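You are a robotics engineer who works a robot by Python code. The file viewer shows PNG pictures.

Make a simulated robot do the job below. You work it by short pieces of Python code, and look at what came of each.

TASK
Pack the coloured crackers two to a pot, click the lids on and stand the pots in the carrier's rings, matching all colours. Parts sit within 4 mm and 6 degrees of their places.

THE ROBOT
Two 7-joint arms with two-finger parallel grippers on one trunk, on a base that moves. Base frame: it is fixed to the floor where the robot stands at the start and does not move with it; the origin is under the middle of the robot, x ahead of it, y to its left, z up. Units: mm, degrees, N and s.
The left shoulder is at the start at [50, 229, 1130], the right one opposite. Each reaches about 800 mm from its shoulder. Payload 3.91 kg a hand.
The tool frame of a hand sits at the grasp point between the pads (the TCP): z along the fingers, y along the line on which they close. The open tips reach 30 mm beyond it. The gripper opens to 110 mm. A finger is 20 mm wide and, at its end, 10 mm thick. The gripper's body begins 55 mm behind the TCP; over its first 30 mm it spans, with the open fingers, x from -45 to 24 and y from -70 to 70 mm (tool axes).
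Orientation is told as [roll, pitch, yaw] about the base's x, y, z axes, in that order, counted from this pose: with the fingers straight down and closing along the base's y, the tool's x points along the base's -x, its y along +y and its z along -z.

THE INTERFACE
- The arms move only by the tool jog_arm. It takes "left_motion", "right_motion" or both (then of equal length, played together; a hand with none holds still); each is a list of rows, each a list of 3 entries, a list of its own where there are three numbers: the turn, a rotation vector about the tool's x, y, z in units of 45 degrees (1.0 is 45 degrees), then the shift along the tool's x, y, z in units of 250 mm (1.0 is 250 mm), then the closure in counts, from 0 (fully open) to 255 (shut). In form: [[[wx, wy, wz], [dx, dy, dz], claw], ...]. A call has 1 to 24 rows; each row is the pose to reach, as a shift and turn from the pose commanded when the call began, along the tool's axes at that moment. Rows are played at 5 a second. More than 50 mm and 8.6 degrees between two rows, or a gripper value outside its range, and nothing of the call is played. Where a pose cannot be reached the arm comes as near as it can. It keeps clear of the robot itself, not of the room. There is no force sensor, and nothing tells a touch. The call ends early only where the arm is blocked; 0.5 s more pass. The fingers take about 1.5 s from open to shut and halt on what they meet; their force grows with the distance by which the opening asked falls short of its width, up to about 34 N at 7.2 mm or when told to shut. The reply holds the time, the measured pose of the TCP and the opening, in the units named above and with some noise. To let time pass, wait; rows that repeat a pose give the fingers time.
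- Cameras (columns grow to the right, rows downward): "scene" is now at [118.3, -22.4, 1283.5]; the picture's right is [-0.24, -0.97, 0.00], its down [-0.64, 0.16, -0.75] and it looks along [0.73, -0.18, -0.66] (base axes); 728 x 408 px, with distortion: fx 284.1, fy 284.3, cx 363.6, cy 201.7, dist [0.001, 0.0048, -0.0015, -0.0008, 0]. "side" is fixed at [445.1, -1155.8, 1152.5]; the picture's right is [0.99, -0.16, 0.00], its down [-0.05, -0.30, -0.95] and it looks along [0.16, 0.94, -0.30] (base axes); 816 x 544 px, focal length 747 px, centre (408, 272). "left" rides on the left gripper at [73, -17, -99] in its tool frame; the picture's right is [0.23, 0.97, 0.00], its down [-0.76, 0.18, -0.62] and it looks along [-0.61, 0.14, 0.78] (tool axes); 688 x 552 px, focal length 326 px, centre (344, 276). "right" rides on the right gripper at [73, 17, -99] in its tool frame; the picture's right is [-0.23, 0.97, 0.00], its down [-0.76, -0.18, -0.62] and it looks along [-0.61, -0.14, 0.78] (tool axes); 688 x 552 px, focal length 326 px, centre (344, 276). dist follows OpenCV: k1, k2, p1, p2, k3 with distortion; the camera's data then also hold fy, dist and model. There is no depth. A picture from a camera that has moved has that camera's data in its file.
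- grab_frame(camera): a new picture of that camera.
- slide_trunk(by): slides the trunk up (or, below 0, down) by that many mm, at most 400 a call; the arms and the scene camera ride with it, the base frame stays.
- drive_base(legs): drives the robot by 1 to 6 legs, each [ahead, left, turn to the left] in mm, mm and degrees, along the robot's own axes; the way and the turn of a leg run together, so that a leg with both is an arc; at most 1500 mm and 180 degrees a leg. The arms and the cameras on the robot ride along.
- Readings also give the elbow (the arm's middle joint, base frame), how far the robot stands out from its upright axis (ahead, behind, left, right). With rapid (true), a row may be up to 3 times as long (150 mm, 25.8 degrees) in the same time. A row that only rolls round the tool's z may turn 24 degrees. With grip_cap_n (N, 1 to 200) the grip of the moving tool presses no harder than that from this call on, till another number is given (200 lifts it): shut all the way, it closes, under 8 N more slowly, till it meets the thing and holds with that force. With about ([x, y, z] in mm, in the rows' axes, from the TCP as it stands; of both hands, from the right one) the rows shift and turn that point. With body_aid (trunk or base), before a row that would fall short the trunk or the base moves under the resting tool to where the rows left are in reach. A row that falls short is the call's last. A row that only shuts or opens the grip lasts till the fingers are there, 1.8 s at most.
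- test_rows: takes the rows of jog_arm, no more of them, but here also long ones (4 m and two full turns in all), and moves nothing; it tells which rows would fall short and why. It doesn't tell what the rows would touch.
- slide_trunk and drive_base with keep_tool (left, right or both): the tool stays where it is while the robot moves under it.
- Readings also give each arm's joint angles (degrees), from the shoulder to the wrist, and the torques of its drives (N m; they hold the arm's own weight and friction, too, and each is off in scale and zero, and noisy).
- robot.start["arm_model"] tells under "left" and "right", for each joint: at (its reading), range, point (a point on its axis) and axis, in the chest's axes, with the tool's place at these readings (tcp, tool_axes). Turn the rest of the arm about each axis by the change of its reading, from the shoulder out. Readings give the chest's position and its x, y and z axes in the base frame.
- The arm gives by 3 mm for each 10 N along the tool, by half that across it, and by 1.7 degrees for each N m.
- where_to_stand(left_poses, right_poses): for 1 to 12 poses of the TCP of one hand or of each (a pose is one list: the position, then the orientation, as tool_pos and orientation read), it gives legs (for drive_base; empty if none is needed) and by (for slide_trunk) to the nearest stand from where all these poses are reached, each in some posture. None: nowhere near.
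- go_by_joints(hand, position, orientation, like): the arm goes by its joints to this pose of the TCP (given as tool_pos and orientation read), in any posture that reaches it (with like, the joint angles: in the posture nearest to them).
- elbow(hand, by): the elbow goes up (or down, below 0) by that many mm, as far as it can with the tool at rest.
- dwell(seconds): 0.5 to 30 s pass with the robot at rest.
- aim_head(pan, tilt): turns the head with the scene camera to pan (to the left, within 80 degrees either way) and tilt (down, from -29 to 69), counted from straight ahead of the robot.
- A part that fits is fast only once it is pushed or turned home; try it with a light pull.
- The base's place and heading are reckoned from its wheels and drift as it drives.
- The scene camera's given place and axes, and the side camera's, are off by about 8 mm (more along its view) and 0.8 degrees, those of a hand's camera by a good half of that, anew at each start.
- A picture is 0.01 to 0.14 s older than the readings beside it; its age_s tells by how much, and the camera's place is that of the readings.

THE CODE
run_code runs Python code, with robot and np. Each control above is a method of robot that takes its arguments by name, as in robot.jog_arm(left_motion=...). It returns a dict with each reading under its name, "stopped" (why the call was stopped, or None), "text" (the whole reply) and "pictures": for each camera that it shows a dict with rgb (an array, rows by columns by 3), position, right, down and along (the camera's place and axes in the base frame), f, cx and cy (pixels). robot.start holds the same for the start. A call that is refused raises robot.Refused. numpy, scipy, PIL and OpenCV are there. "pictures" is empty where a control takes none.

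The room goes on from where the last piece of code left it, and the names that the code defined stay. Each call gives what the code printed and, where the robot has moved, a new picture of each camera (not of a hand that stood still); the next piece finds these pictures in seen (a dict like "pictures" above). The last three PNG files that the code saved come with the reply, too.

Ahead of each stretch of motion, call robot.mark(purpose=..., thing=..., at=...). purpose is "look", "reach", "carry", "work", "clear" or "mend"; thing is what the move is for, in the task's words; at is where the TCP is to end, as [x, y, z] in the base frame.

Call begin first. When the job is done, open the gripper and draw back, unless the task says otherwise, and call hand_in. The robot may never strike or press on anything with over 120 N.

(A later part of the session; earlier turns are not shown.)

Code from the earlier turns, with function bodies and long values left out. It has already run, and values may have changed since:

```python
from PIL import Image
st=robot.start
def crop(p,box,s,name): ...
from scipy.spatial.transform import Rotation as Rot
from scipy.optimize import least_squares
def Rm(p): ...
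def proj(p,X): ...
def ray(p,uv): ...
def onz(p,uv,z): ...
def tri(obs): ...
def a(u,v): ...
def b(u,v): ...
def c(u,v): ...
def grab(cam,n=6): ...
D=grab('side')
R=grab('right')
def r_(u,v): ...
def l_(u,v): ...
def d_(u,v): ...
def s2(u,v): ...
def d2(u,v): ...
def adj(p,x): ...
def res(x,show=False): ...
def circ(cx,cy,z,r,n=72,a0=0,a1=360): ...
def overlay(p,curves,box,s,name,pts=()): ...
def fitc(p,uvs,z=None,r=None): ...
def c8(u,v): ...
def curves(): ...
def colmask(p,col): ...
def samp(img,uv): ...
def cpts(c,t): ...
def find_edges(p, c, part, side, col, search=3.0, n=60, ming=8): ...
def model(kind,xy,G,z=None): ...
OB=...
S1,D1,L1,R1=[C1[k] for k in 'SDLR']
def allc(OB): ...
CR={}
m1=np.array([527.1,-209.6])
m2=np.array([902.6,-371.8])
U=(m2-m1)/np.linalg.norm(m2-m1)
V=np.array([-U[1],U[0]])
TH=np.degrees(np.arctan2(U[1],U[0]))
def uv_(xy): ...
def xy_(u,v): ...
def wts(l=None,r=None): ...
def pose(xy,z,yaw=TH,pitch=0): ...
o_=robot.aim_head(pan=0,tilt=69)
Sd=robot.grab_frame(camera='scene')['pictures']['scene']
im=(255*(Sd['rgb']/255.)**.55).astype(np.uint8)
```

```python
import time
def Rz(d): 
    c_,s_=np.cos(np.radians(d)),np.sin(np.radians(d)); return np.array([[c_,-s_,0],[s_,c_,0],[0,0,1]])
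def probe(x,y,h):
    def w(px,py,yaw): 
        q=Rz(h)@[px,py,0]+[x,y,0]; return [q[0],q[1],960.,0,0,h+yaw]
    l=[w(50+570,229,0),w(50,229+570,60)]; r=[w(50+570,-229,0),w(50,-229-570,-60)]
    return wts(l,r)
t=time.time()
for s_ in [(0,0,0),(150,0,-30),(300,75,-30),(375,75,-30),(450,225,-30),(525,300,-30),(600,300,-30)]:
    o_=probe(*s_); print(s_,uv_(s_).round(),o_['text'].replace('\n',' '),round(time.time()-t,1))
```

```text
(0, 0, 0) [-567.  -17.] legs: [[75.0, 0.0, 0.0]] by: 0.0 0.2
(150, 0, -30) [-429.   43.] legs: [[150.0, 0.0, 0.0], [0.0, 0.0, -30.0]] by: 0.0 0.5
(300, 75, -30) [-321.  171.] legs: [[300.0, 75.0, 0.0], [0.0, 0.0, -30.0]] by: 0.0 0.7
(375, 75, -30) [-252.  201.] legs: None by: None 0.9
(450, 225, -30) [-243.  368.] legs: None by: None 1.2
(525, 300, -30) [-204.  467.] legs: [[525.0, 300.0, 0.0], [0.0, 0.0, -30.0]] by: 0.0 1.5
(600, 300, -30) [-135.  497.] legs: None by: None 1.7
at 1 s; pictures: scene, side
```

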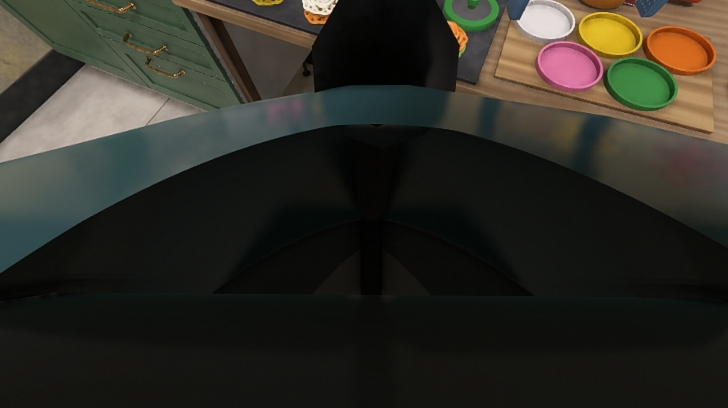

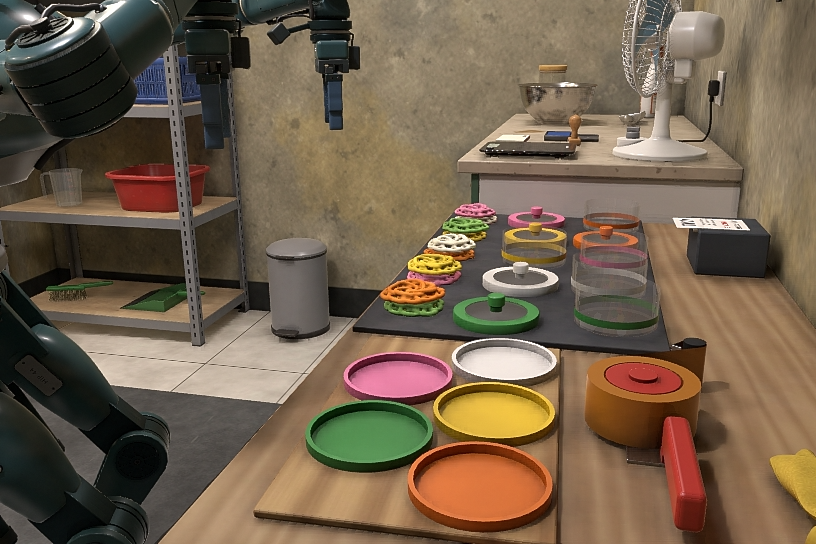

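```python
FREE={}
for h in (-15,-30,-60):
  out=[]
  for y in range(-375,526,75):
    for x in range(75,676,75):
        u,v=uv_((x,y))
        if -335<u<-150 and -300<v<640:
            o_=probe(x,y,h); lg=o_.get('legs')
            ok=lg is not None and abs(lg[0][0]-x)<1 and abs(lg[0][1]-y)<1
            FREE[x,y,h]=ok; out.append((int(v),int(u),'OK' if ok else ('--' if lg is None else 'other')))
  print(h,sorted(out))
```

```text
-15 [(-271, -211, '--'), (-232, -310, 'OK'), (-202, -241, '--'), (-173, -172, '--'), (-133, -271, '--'), (-104, -202, '--'), (-65, -300, '--'), (-35, -232, '--'), (-5, -163, '--'), (3, -330, 'OK'), (33, -261, '--'), (63, -193, '--'), (102, -291, '--'), (132, -222, '--'), (161, -153, '--'), (171, -321, 'OK'), (200, -252, '--'), (230, -183, '--'), (269, -282, '--'), (299, -213, '--'), (338, -311, 'OK'), (368, -243, '--'), (398, -174, '--'), (437, -272, 'OK'), (466, -204, 'OK'), (506, -302, 'OK'), (535, -233, 'OK'), (565, -164, '--'), (574, -332, 'OK'), (604, -263, '--'), (634, -194, '--')]
-30 [(-271, -211, '--'), (-232, -310, 'OK'), (-202, -241, '--'), (-173, -172, '--'), (-133, -271, '--'), (-104, -202, '--'), (-65, -300, '--'), (-35, -232, '--'), (-5, -163, '--'), (3, -330, 'OK'), (33, -261, '--'), (63, -193, '--'), (102, -291, '--'), (132, -222, '--'), (161, -153, '--'), (171, -321, 'OK'), (200, -252, '--'), (230, -183, '--'), (269, -282, '--'), (299, -213, '--'), (338, -311, 'OK'), (368, -243, '--'), (398, -174, '--'), (437, -272, 'OK'), (466, -204, 'OK'), (506, -302, 'OK'), (535, -233, 'OK'), (565, -164, '--'), (574, -332, 'OK'), (604, -263, '--'), (634, -194, '--')]
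-60 [(-271, -211, '--'), (-232, -310, 'OK'), (-202, -241, '--'), (-173, -172, '--'), (-133, -271, '--'), (-104, -202, '--'), (-65, -300, '--'), (-35, -232, '--'), (-5, -163, '--'), (3, -330, 'OK'), (33, -261, '--'), (63, -193, '--'), (102, -291, '--'), (132, -222, '--'), (161, -153, '--'), (171, -321, 'OK'), (200, -252, '--'), (230, -183, '--'), (269, -282, '--'), (299, -213, '--'), (338, -311, 'OK'), (368, -243, '--'), (398, -174, '--'), (437, -272, 'OK'), (466, -204, '--'), (506, -302, 'OK'), (535, -233, 'OK'), (565, -164, '--'), (574, -332, 'OK'), (604, -263, '--'), (634, -194, '--')]
at 1 s; pictures: scene, side
```

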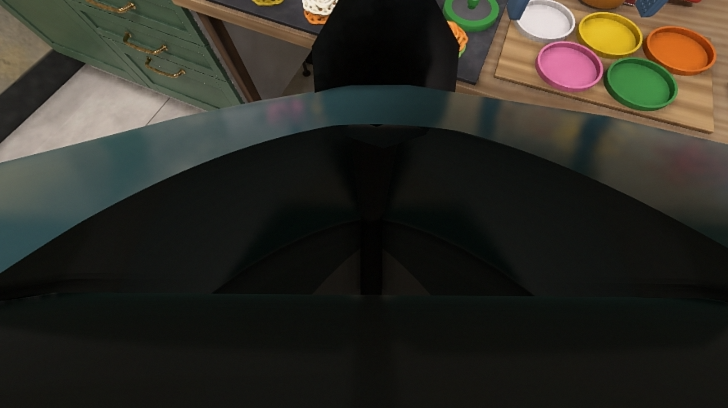

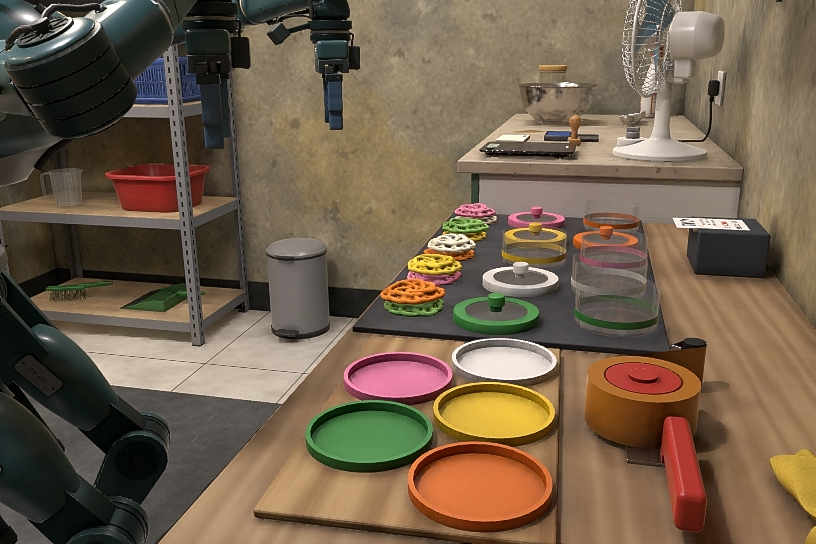

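```python
AM=st['arm_model']
def fk(hand,q,full=False):
    m=AM[hand]; Rr=np.eye(3); t=np.zeros(3); pts=[]
    for i in range(7):
        p=np.array(m['point'][i]); pts.append(Rr@p+t)
        Ri=Rot.from_rotvec(np.array(m['axis'][i])*np.radians(q[i]-m['at'][i])).as_matrix()
        t=Rr@(p-Ri@p)+t; Rr=Rr@Ri
    P_=Rr@np.array(m['tcp'])+t; A=Rr@np.array(m['tool_axes']).T
    return (P_,A,pts) if full else (P_,A)
R0=np.diag([-1.,1,-1])
def Rtool(o): return Rot.from_euler('xyz',o,degrees=True).as_matrix()@R0
def ik(hand,p,A,q0):
    rg=np.array(AM[hand]['range']); mid=rg.mean(1); hw=(rg[:,1]-rg[:,0])/2
    def f(q):
        P_,B=fk(hand,q); return np.r_[P_-p,Rot.from_matrix(B@A.T).as_rotvec()*300,((q-mid)/hw)**3*.5,(q-q0)*.002]
    o=least_squares(f,np.clip(q0,rg[:,0]+1,rg[:,1]-1),bounds=(rg[:,0],rg[:,1]),max_nfev=60)
    return o.x,np.linalg.norm(o.fun[:6]),np.min(np.minimum(o.x-rg[:,0],rg[:,1]-o.x))
def check(bxy,h,zc,items,yaw=TH):
    q0=np.array([90,60,-80,100,-80,90,-60.])
    for n,xy,z in items:
        p=Rz(-h)@[xy[0]-bxy[0],xy[1]-bxy[1],z-zc]
        q,e,mg=ik('right',p,Rtool([0,0,yaw-h]),q0)
        print(n,z,p.round(),q.round(),round(e,1),round(mg))
its=[(f'S{i+1}',CR[i,1],z) for i in range(5) for z in (822,900)]+[('pot'+k,OB['pot',k],z) for k in('green','orange') for z in(860,910)]+[('lidpink',OB['lid','pink'],835)]
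check((490,412),0,1130,its)
print()
its=[('pot'+k,OB['pot',k],z) for k in('green','pink','yellow') for z in(875,960)]+[('ring'+k,OB['ring',k],z) for k in('orange','green','pink') for z in(875,960)]
bB=xy_(-315,212); print(bB); check(bB,TH+42,1130,its)
print('fan',onz(D1,[(660,152)],899).round(),uv_(onz(D1,[(660,152)],899)[0]).round())
crop(R,(170,235,250,315),12,'a.png'); crop(R,(465,175,545,255),12,'b.png')
```

```text
S1 822 [ 353.  -51. -308.] [  82.   25. -104.  113. -104.   77.  -66.] 0.0 31
S1 900 [ 353.  -51. -230.] [  94.   26. -102.  117.  -91.   79.  -66.] 0.0 27
S2 822 [ 302. -177. -308.] [  73.   53.  -99.  132. -113.   80.  -75.] 0.0 12
S2 900 [ 302. -177. -230.] [ 90.  55. -99. 137. -97.  84. -74.] 0.0 7
S3 822 [ 245. -306. -308.] [  48.   87.  -78.  141. -116.   73.  -99.] 0.0 3
S3 900 [ 245. -306. -230.] [  28.   91.  -40.  144.  -98.   83. -103.] 11.4 0
S4 822 [ 188. -433. -308.] [  35.  114.  -80.  134. -106.   47. -128.] 0.0 10
S4 900 [ 188. -433. -230.] [  55.  123.  -79.  139.  -92.   64. -138.] 0.0 5
S5 822 [ 129. -563. -308.] [  50.  124.  -98.  115.  -85.   44. -169.] 0.0 3
S5 900 [ 129. -563. -230.] [  75.  133.  -93.  119.  -88.   72. -172.] 0.0 0
potgreen 860 [ 390. -678. -270.] [  71.   81.  -83.   63.  -90.   77. -172.] 30.9 0
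potgreen 910 [ 390. -678. -220.] [  89.   83.  -95.   64.  -90.   83. -172.] 29.8 0
potorange 860 [ 612. -162. -270.] [  84.   17.  -95.   49.  -90.   81. -125.] 0.0 34
potorange 910 [ 612. -162. -220.] [  90.   18.  -97.   51.  -86.   85. -124.] 0.0 30
lidpink 835 [ 477.  -91. -295.] [  83.   26. -100.   90.  -96.   77.  -92.] 0.0 38

[321.99228135 109.93063038]
potgreen 875 [ 409. -535. -255.] [  71.   82.  -80.   85.  -92.   81. -134.] 0.0 34
potgreen 960 [ 409. -535. -170.] [  87.   83.  -83.   87.  -91.   94. -134.] 0.0 21
potpink 875 [ 596. -326. -255.] [  85.   37.  -94.   55.  -89.   82. -120.] 0.0 33
potpink 960 [ 596. -326. -170.] [  96.   38.  -98.   57.  -84.   89. -119.] 0.0 26
potyellow 875 [ 498. -234. -255.] [ 87.  45. -97.  92. -93.  81. -91.] 0.0 34
potyellow 960 [ 498. -234. -170.] [  99.   46. -100.   93.  -84.   87.  -91.] 0.0 28
ringorange 875 [  26. -780. -255.] [  79.  126. -102.   82.  -90.   68. -172.] 84.1 0
ringorange 960 [  26. -780. -170.] [  78.  129.  -87.   83.  -90.   83. -172.] 89.7 0
ringgreen 875 [ -20. -656. -255.] [  76.  143. -104.  105.  -90.   65. -172.] 46.0 0
ringgreen 960 [ -20. -656. -170.] [  85.  147.  -87.  106.  -90.   89. -172.] 52.8 0
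ringpink 875 [  64. -559. -255.] [  54.  140.  -99.  121.  -80.   49. -163.] 0.0 7
ringpink 960 [  64. -559. -170.] [  91.  147.  -86.  122.  -88.   94. -163.] 0.0 0
fan [[1351.  537.  899.]] [ 461. 1012.]
at 1 s; pictures: a.png, b.png
```

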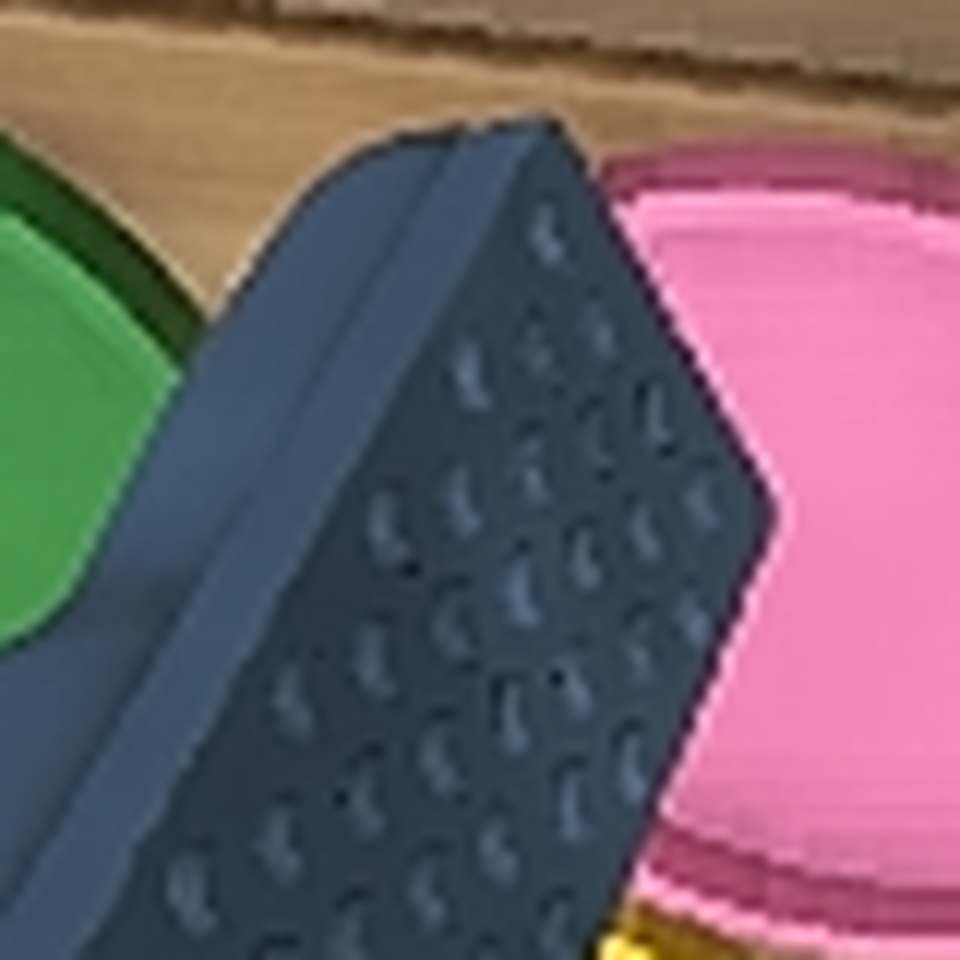

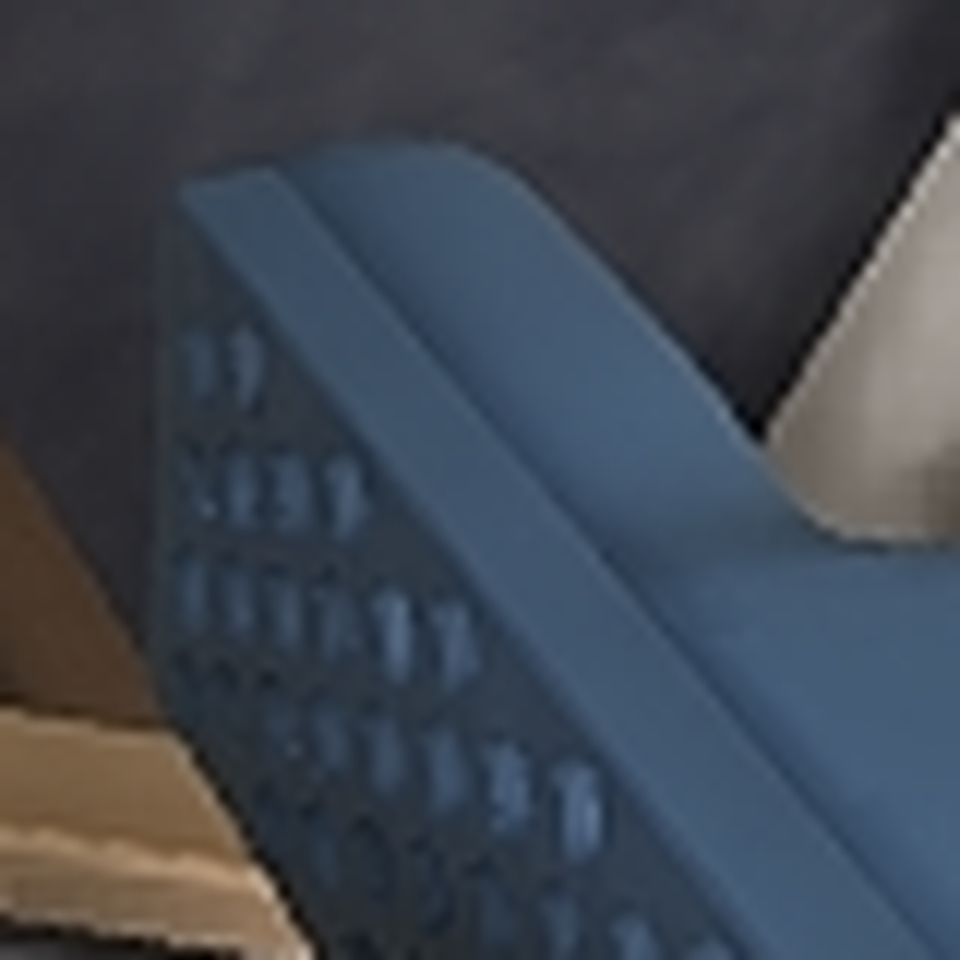

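```python
last=o_=None
last=dict(st)
CMD={h:[np.array(st[h+'_tool_pos'],float),Rtool(st[h+'_orientation'])] for h in('left','right')}
CLAW={'left':0,'right':0}
def cnt(w): return int(round(np.clip((110-w)/110*255,0,255)))
def smooth(pts,rad):
    pts=[np.array(p,float) for p in pts]; out=[pts[0]]
    for i in range(1,len(pts)-1):
        a_,b_,c_=pts[i-1:i+2]; la,lc=np.linalg.norm(a_-b_),np.linalg.norm(c_-b_)
        r=rad[i-1] if hasattr(rad,'__len__') else rad
        ra=min(r,la*(1 if i==1 else .5)); rc=min(r,lc*(1 if i==len(pts)-2 else .5))
        p0=b_+(a_-b_)/la*ra; p2=b_+(c_-b_)/lc*rc
        for t in np.linspace(0,1,15): out.append((1-t)**2*p0+2*t*(1-t)*b_+t*t*p2)
    out.append(pts[-1]); return np.array(out)
def plan(hand,pts,ori=None,vmax=42,acc=14,rad=30,claw=None,n=None,cspan=(0,1),rspan=(0,1)):
    p0,A0=CMD[hand]; A1=A0 if ori is None else Rtool(ori)
    pl=smooth([p0]+list(pts),rad); s=np.r_[0,np.cumsum(np.linalg.norm(np.diff(pl,axis=0),axis=1))]; Lh=s[-1]
    rv=Rot.from_matrix(A0.T@A1).as_rotvec(); ang=np.degrees(np.linalg.norm(rv))
    def prof(N):
        k=np.arange(1,N+1); return np.minimum(np.minimum(k*acc,(N+1-k)*acc),vmax).astype(float)
    def fr(v,span): 
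        f=np.cumsum(v)/v.sum(); return np.clip((f-span[0])/(span[1]-span[0]),0,1)
    N=1
    while prof(N).sum()<Lh or np.diff(np.r_[0,fr(prof(N),rspan)]).max()*ang>8.: N+=1
    if n: N=n
    v=prof(N); f=np.cumsum(v)/v.sum(); c0=CLAW[hand]; c1=c0 if claw is None else claw
    return [(np.array([np.interp(x*Lh,s,pl[:,j]) for j in range(3)]),A0@Rot.from_rotvec(rv*xr).as_matrix(),int(round(c0+(c1-c0)*xc_))) for x,xr,xc_ in zip(f,fr(v,rspan),fr(v,cspan))]
def rows(hand,tr):
    p0,A0=CMD[hand]
    return [[(np.degrees(Rot.from_matrix(A0.T@A).as_rotvec())/45).tolist(),(A0.T@(p-p0)/250).tolist(),int(c)] for p,A,c in tr]
def test(**trs):
    o=robot.test_rows(**{h+'_motion':rows(h,t) for h,t in trs.items()}); return o
LOG=[]
def run(cap=None,quiet=False,**trs):
    global last
    kw={h+'_motion':rows(h,t) for h,t in trs.items()}
    if cap is not None: kw['grip_cap_n']=cap
    o=robot.jog_arm(**kw); last=o
    for h,t in trs.items():
        CMD[h]=[t[-1][0].copy(),t[-1][1].copy()]; CLAW[h]=t[-1][2]
        m=np.array(o[h+'_tool_pos']); 
        if not quiet: print(h,len(t),'rows t',o['time_s'],'at',m,'err',(m-CMD[h][0]).round(1),o[h+'_orientation'],'w',o[h+'_gripper_width'],'q',np.round(o[h+'_joint angles']).astype(int).tolist(),'chest z',o['chest position'][2])
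    extra=[l for l in o['text'].split('\n') if not any(l.startswith(k) for k in('time_s','left_','right_','trunk travel','robot x','stands out','chest','head pan'))]
    if o['stopped'] or extra: print('STOP',o['stopped'],extra)
    LOG.append({k:v for k,v in o.items() if k not in('pictures','text')})
    return o
# finger tip corners against the nominal camera
Rn=np.array([[-0.227,0.974,0],[-0.762,-0.1775,-0.6226],[-0.6065,-0.141,0.7826]]); Rn=Rot.from_matrix(Rn).as_matrix()
camT=dict(position=np.array([73.,17,-99]),right=Rn[0],down=Rn[1],along=Rn[2],f=326.1,cx=344.,cy=276.)
print(proj(camT,[[10,-55,30],[-10,-55,30],[10,55,30],[-10,55,30]]).round(1))
BA=np.array([490.,412.])
hov=np.r_[CR[3,1][:2]-BA,965]
tr=plan('right',[hov],ori=[0,0,-60]); tl=plan('left',[[340,270,1056]],n=len(tr))
print(len(tr),hov); print(test(right=tr,left=tl)['text'])
```

```text
[[222.  233.4]
 [240.4 267.4]
 [469.  180.8]
 [468.8 222.8]]
10 [ 187.6 -433.2  965. ]
every row is in reach
at 1 s; pictures: scene, side
```

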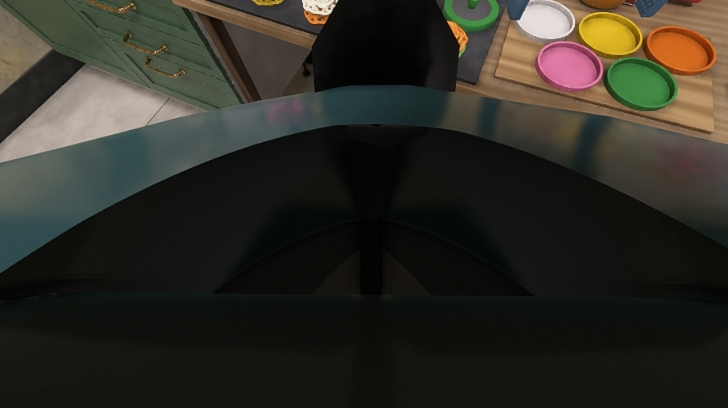

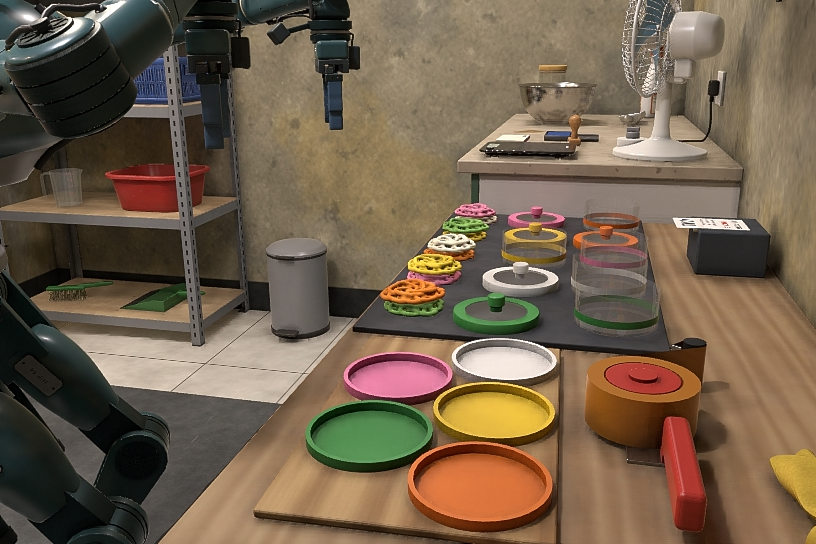

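```python
robot.mark(purpose='look',thing='crackers and pots on the mat',at=[368,-196,1069])
robot.aim_head(pan=-48,tilt=43)
robot.mark(purpose='reach',thing='crackers on the mat',at=[858,216,1069])
o=robot.drive_base(legs=[[492,413,0]]); print(o['text']); last=o
for h in CMD: CMD[h]=[np.array(o[h+'_tool_pos'],float),Rtool(o[h+'_orientation'])]
```

```text
time_s: 7.1
left_tool_pos: [1024.9, 514.4, 1056.5]
left_orientation: [0.1, -0.1, 0.8]
left_gripper_width: 110.0
left_joint angles: [104.7, 19.8, -91.7, 73.4, -77.6, 97.1, -125.8]
left_joint torques: [14.84, 0.84, 4.09, -1.12, -0.11, 0.06, 0.05]
left_elbow: [830.3, 743.3, 1205.1]
right_tool_pos: [867.1, 232.0, 1068.5]
right_orientation: [0.0, 0.0, 0.7]
right_gripper_width: 110.1
right_joint angles: [86.4, 48.1, -59.7, 119.0, -78.0, 115.2, -107.0]
right_joint torques: [10.42, 2.24, 4.69, 0.51, -0.06, -0.2, -0.19]
right_elbow: [776.1, -20.6, 1125.1]
trunk travel left (down, up): [-350.0, 153.0]
robot x, y, heading: [494.9, 422.3, 0.7]
stands out: [576.0, 295.0, 378.0, 517.0]
chest position: [496.4, 422.8, 1130.8]
chest axes: [[0.9999, 0.0123, 0.0004], [-0.0123, 0.9999, 0.0003], [-0.0004, -0.0003, 1.0]]
head pan, tilt: [-48.0, 43.0]
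at 7 s; pictures: scene, right, left, side
```

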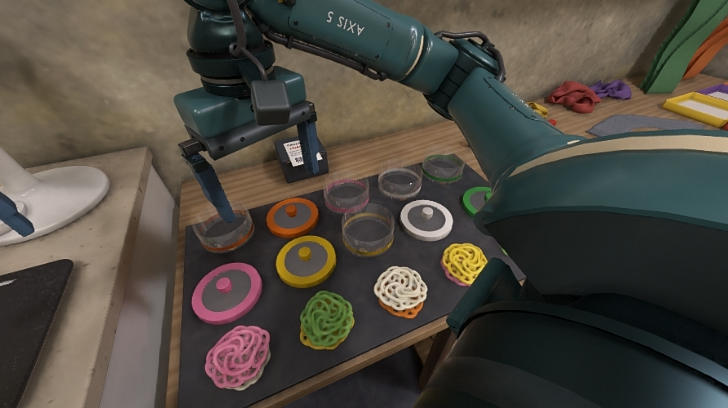

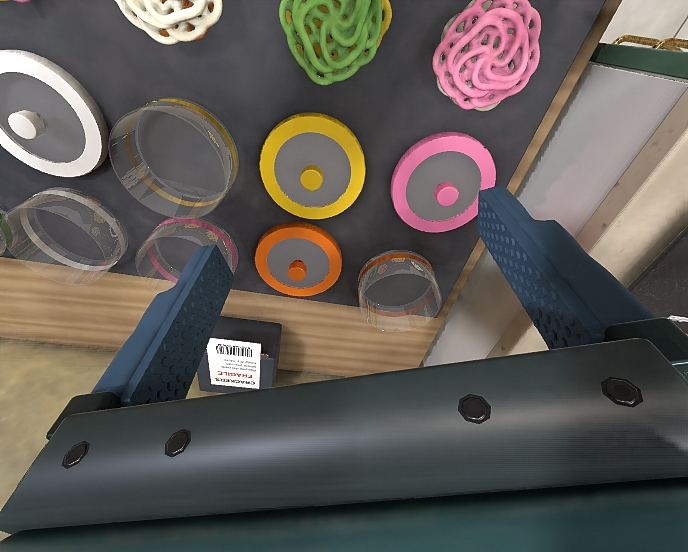

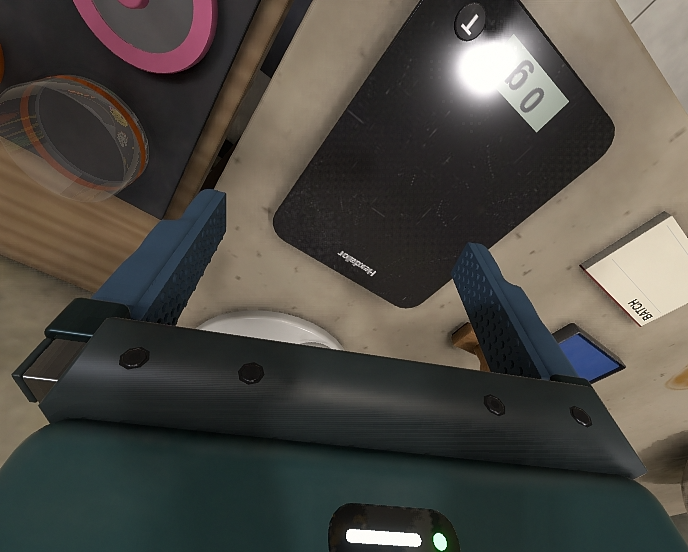

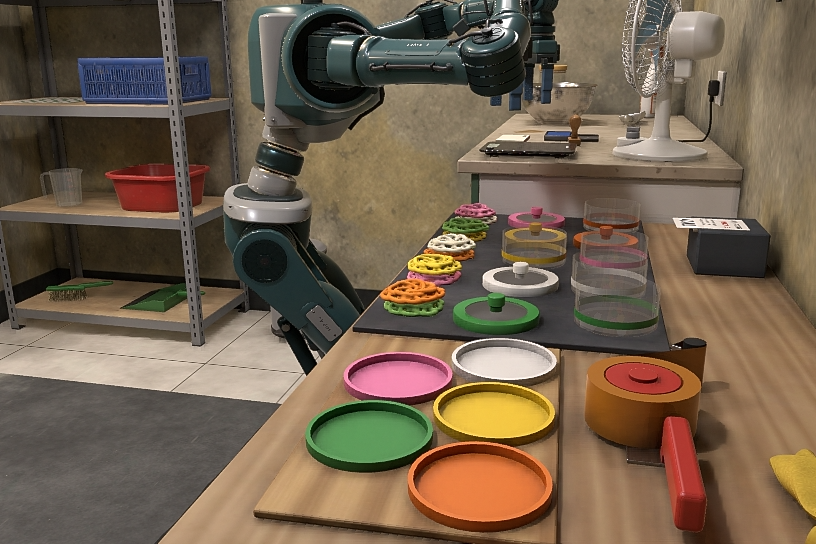

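```python
VIEWS=[]
def keep(tag,cam='right'):
    p=dict(seen[cam]); p['tag']=tag; p['cam']=cam; p['read']={k:v for k,v in last.items() if k not in('pictures','text')}; VIEWS.append(p)
    if cam=='right':
        A=Rtool(last['right_orientation']); print('cam in tool',(A.T@(p['position']-last['right_tool_pos'])).round(1),np.degrees(Rot.from_matrix(Rm(p)@A@Rn.T).as_rotvec()).round(2))
    return p
R2=keep('arrive'); S2=dict(seen['scene']); D2=dict(seen['side']); L2=dict(seen['left'])
print({a:b for a,b in D2.items() if a!='rgb'})
im=crop(R2,(195,330,275,400),12,'a.png').rotate(180); im.save('a.png')
overlay(R2,allc(OB),(0,0,560,340),2.8,'b.png')
crop(S2,(180,230,500,408),5,'c.png')
```

```text
cam in tool [ 71.4  17.9 -97.1] [ 0.09  0.06 -0.01]
{'position': array([  445.1, -1155.8,  1152.5]), 'right': array([ 0.9866, -0.1633,  0.    ]), 'down': array([-0.0489, -0.2953, -0.9542]), 'along': array([ 0.1559,  0.9413, -0.2993]), 'f': 747.3, 'cx': 408.0, 'cy': 272.0, 'age_s': 0.101}
at 7 s; pictures: a.png, b.png, c.png
```

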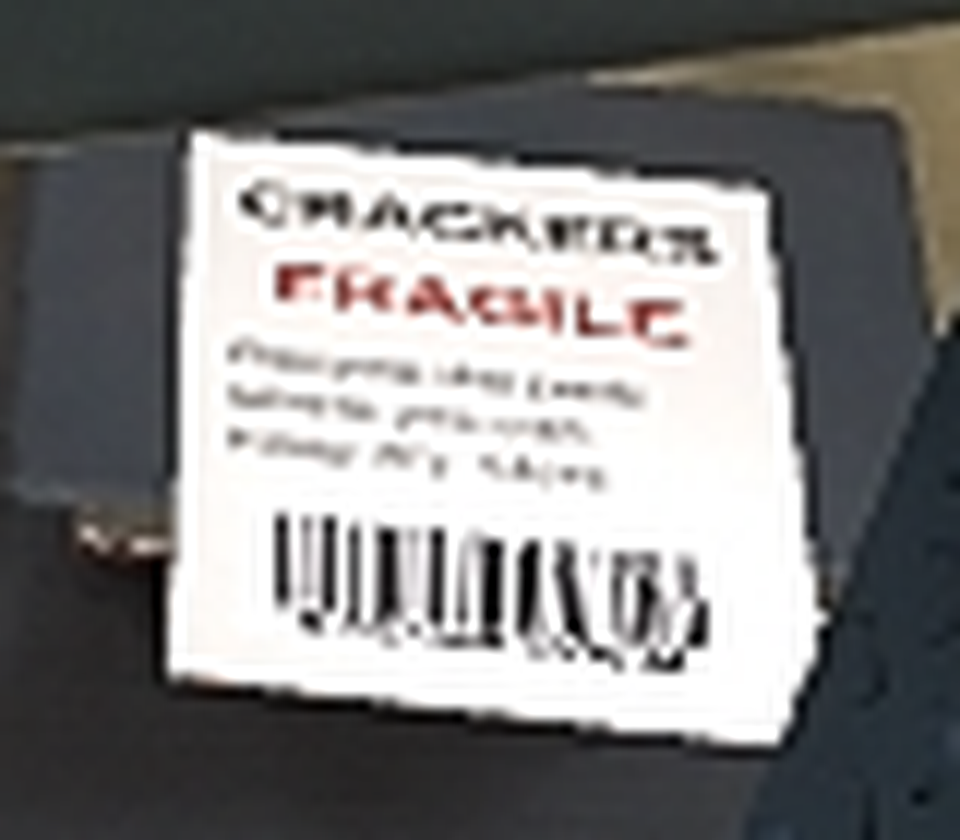

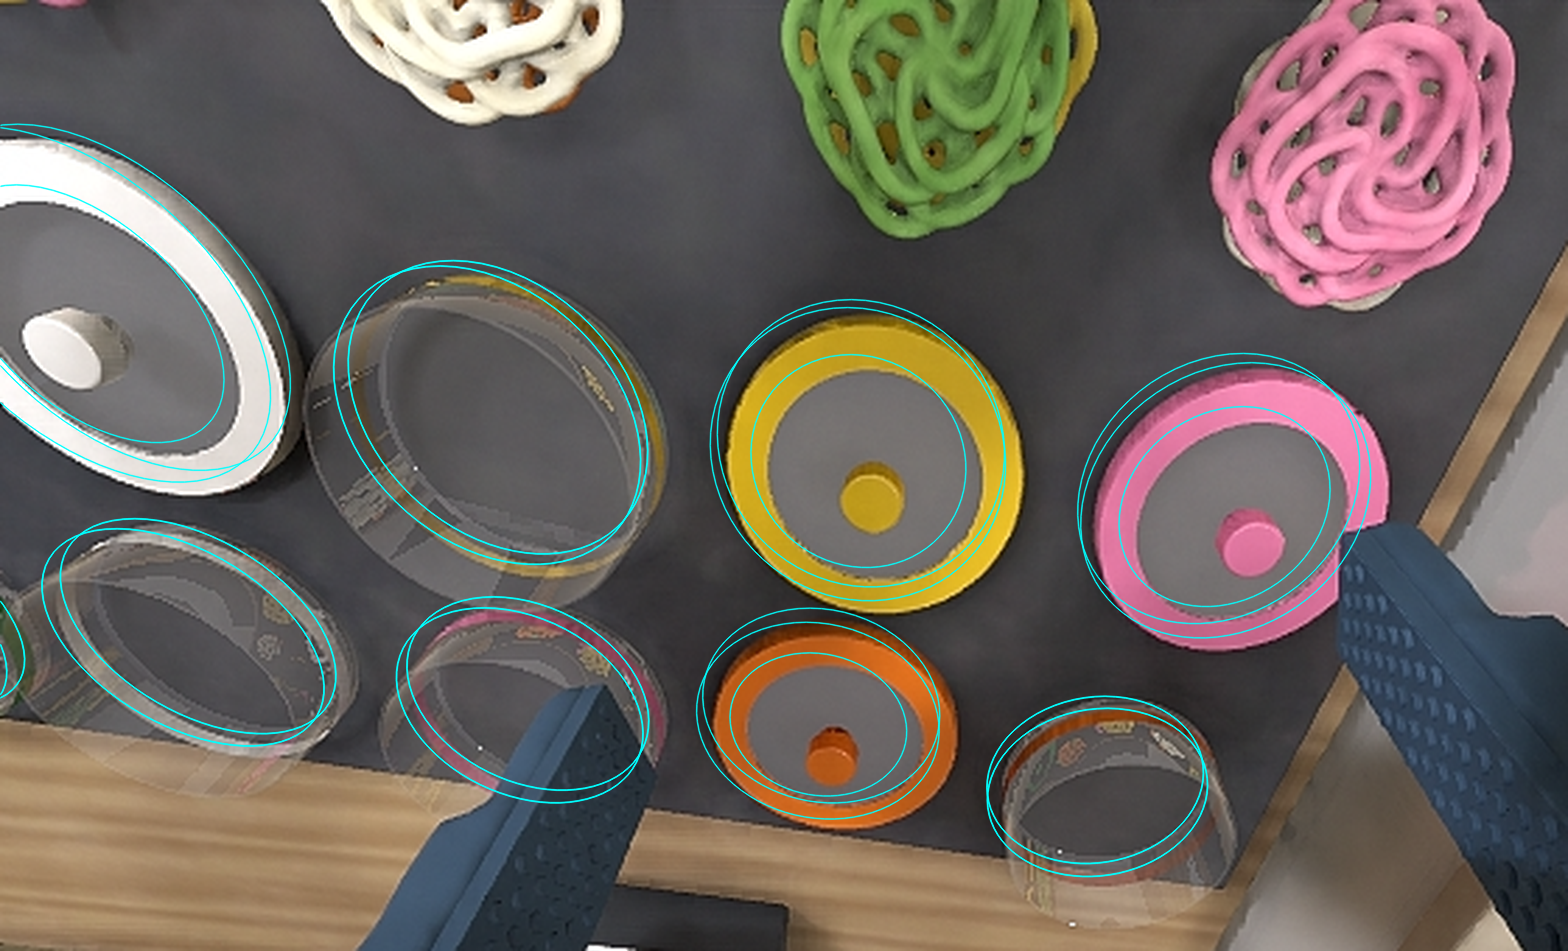

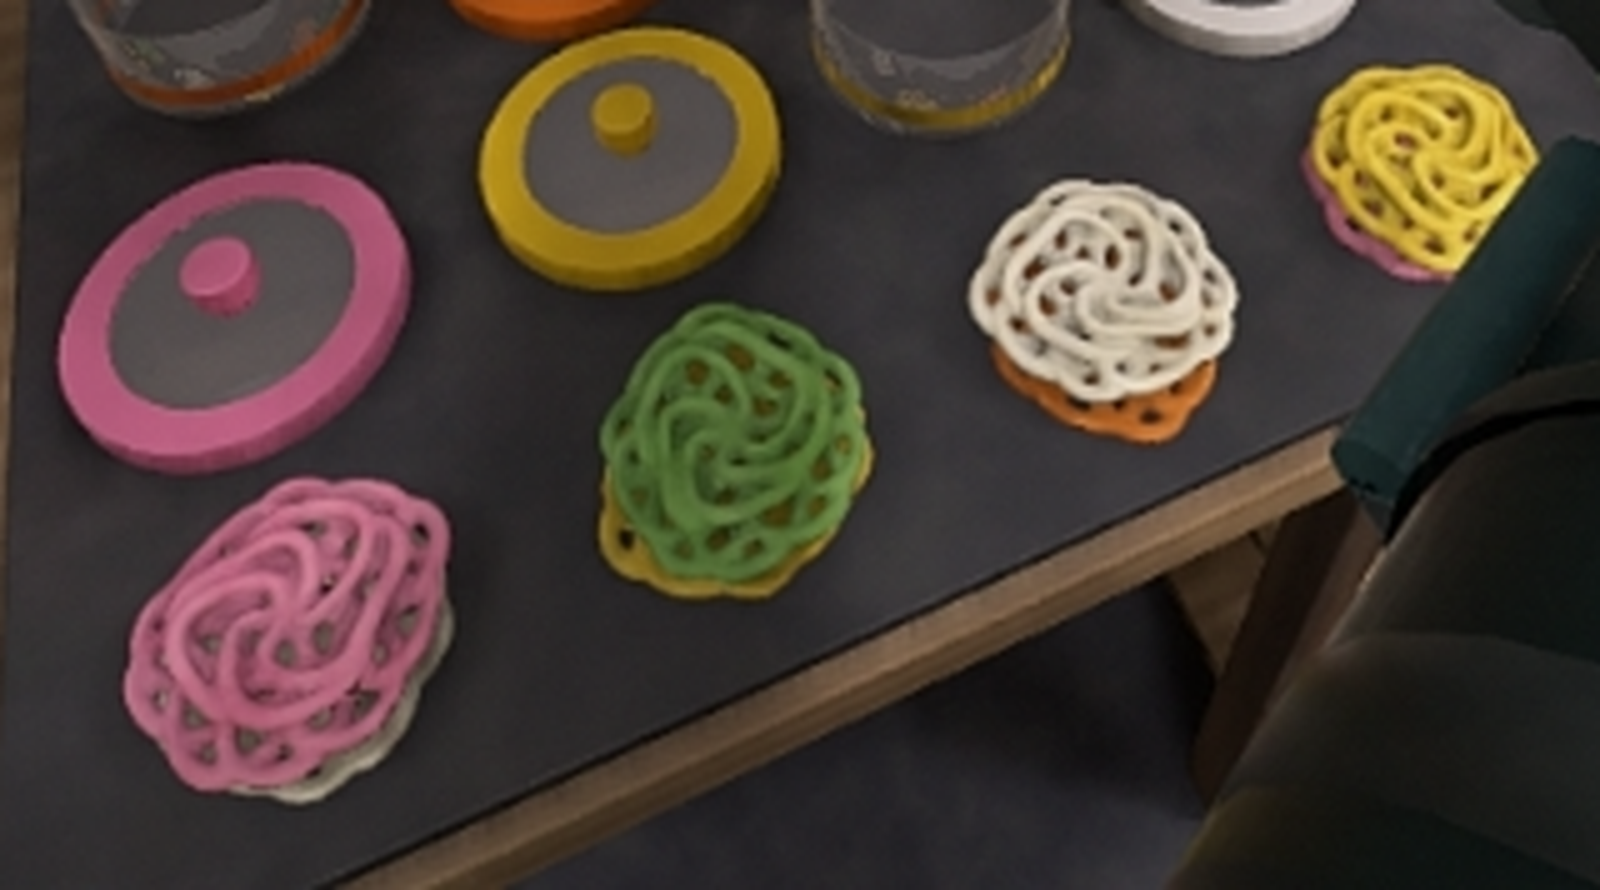

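```python
kn={'yellow':(872,503),'pink':(1255,550),'orange':(831,765),'white':(60,352)}
src=np.array([OB['lid',k] for k in kn]); dst=np.array([onz(R2,[np.array(v)/2.8-.5],824)[0,:2] for v in kn.values()])
print((dst-src).round(1))
def se2(src,dst):
    ms,md=src.mean(0),dst.mean(0); H=(src-ms).T@(dst-md); th=np.arctan2(H[0,1]-H[1,0],H[0,0]+H[1,1])
    M=Rz(np.degrees(th))[:2,:2]; return M,md-M@ms,np.degrees(th),np.sqrt(((dst-md)**2).sum()/((src-ms)**2).sum())
M,t,th,sc=se2(src,dst); print(t,th,sc)
OB0={k:v.copy() for k,v in OB.items()}; CR0={k:v.copy() for k,v in CR.items()}
OB={k:M@v+t for k,v in OB0.items()}; CR={k:np.r_[M@v[:2]+t,v[2]] for k,v in CR0.items()}
hov=np.r_[CR[3,1][:2],930]
tr=plan('right',[hov],ori=[0,0,-60],claw=cnt(106)); tl=plan('left',[[830,700,1056]],n=len(tr))
print(len(tr),hov); tt=test(right=tr,left=tl)['text']; print(tt)
if tt.startswith('every'):
    robot.mark(purpose='reach',thing='yellow cracker',at=hov.tolist())
    run(right=tr,left=tl)
```

```text
[[6.8 5.2]
 [8.  7.5]
 [7.3 6.4]
 [4.7 1.2]]
[6.76288183 4.74934322] 0.021545785021012325 1.0147353631216205
11 [684.37080608 -16.19584727 930.        ]
every row is in reach
right 11 rows t 9.8 at [685.1 -18.  929.2] err [ 0.7 -1.8 -0.8] [-0.1, 0.2, -60.0] w 107.1 q [84, 126, -89, 139, -91, 84, -106] chest z 1131.4
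left 11 rows t 9.8 at [ 830.1  701.6 1056.3] err [0.1 1.6 0.3] [0.1, -0.2, 0.8] w 110.0 q [108, 70, -86, 126, -72, 103, -121] chest z 1131.4
STOP None ["left joints allow a turn about the tool's z of: [50.0, -290.0]", "right joints allow a turn about the tool's z of: [270.0, -60.0]"]
at 10 s; pictures: scene, right, left, side
```

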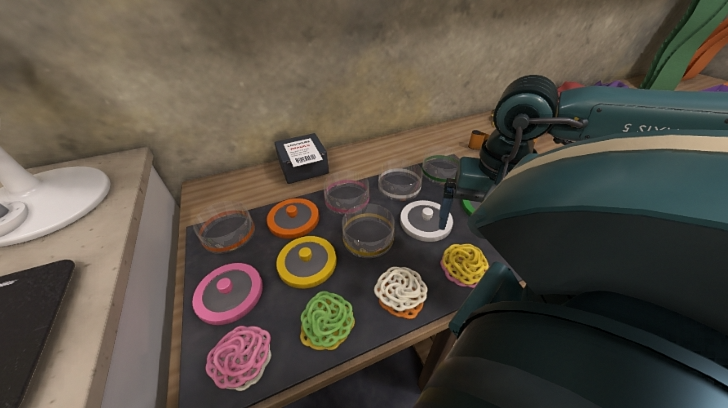

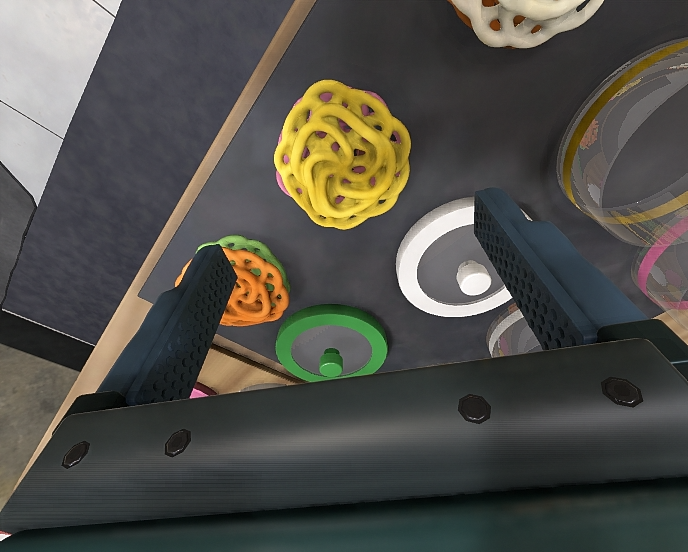

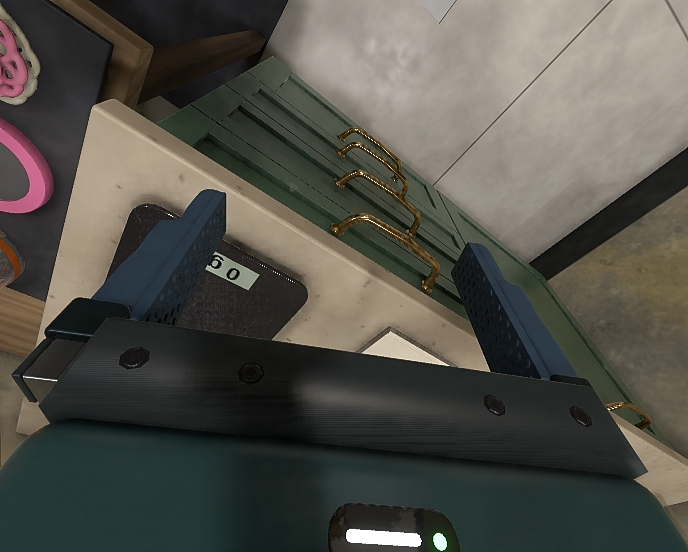

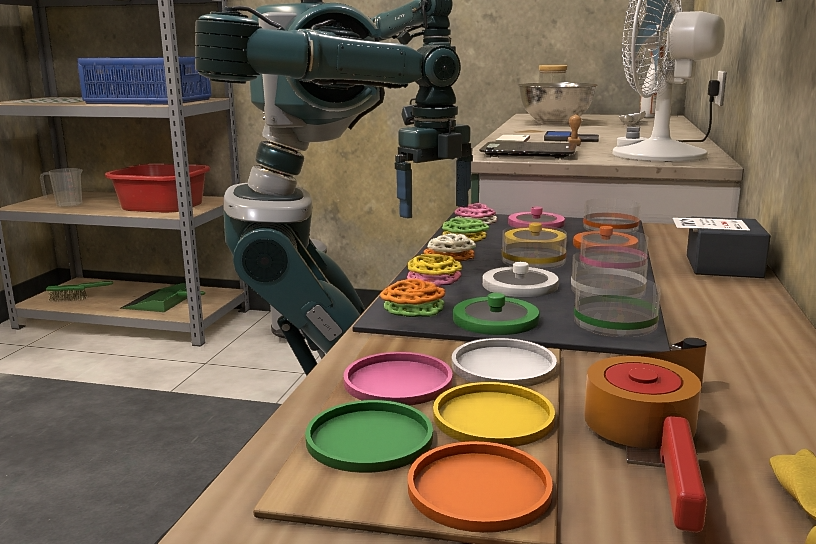

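```python
R3=keep('hover S4'); S3=dict(seen['scene']); D3=dict(seen['side'])
crop(R3,(255,65,430,240),7,'a.png')
im=np.hstack([np.array(crop(R3,(180,235,250,305),11,'b.png')),np.array(crop(R3,(460,175,530,245),11,'b.png'))]); Image.fromarray((255*(im/255.)**.6).astype(np.uint8)).save('b.png')
im=crop(D3,(385,110,485,230),9,'c.png'); Image.fromarray((255*(np.array(im)/255.)**.7).astype(np.uint8)).save('c.png')
```

```text
cam in tool [ 74.4  19.2 -98.9] [-0.01  0.19 -0.03]
at 10 s; pictures: a.png, b.png, c.png
```

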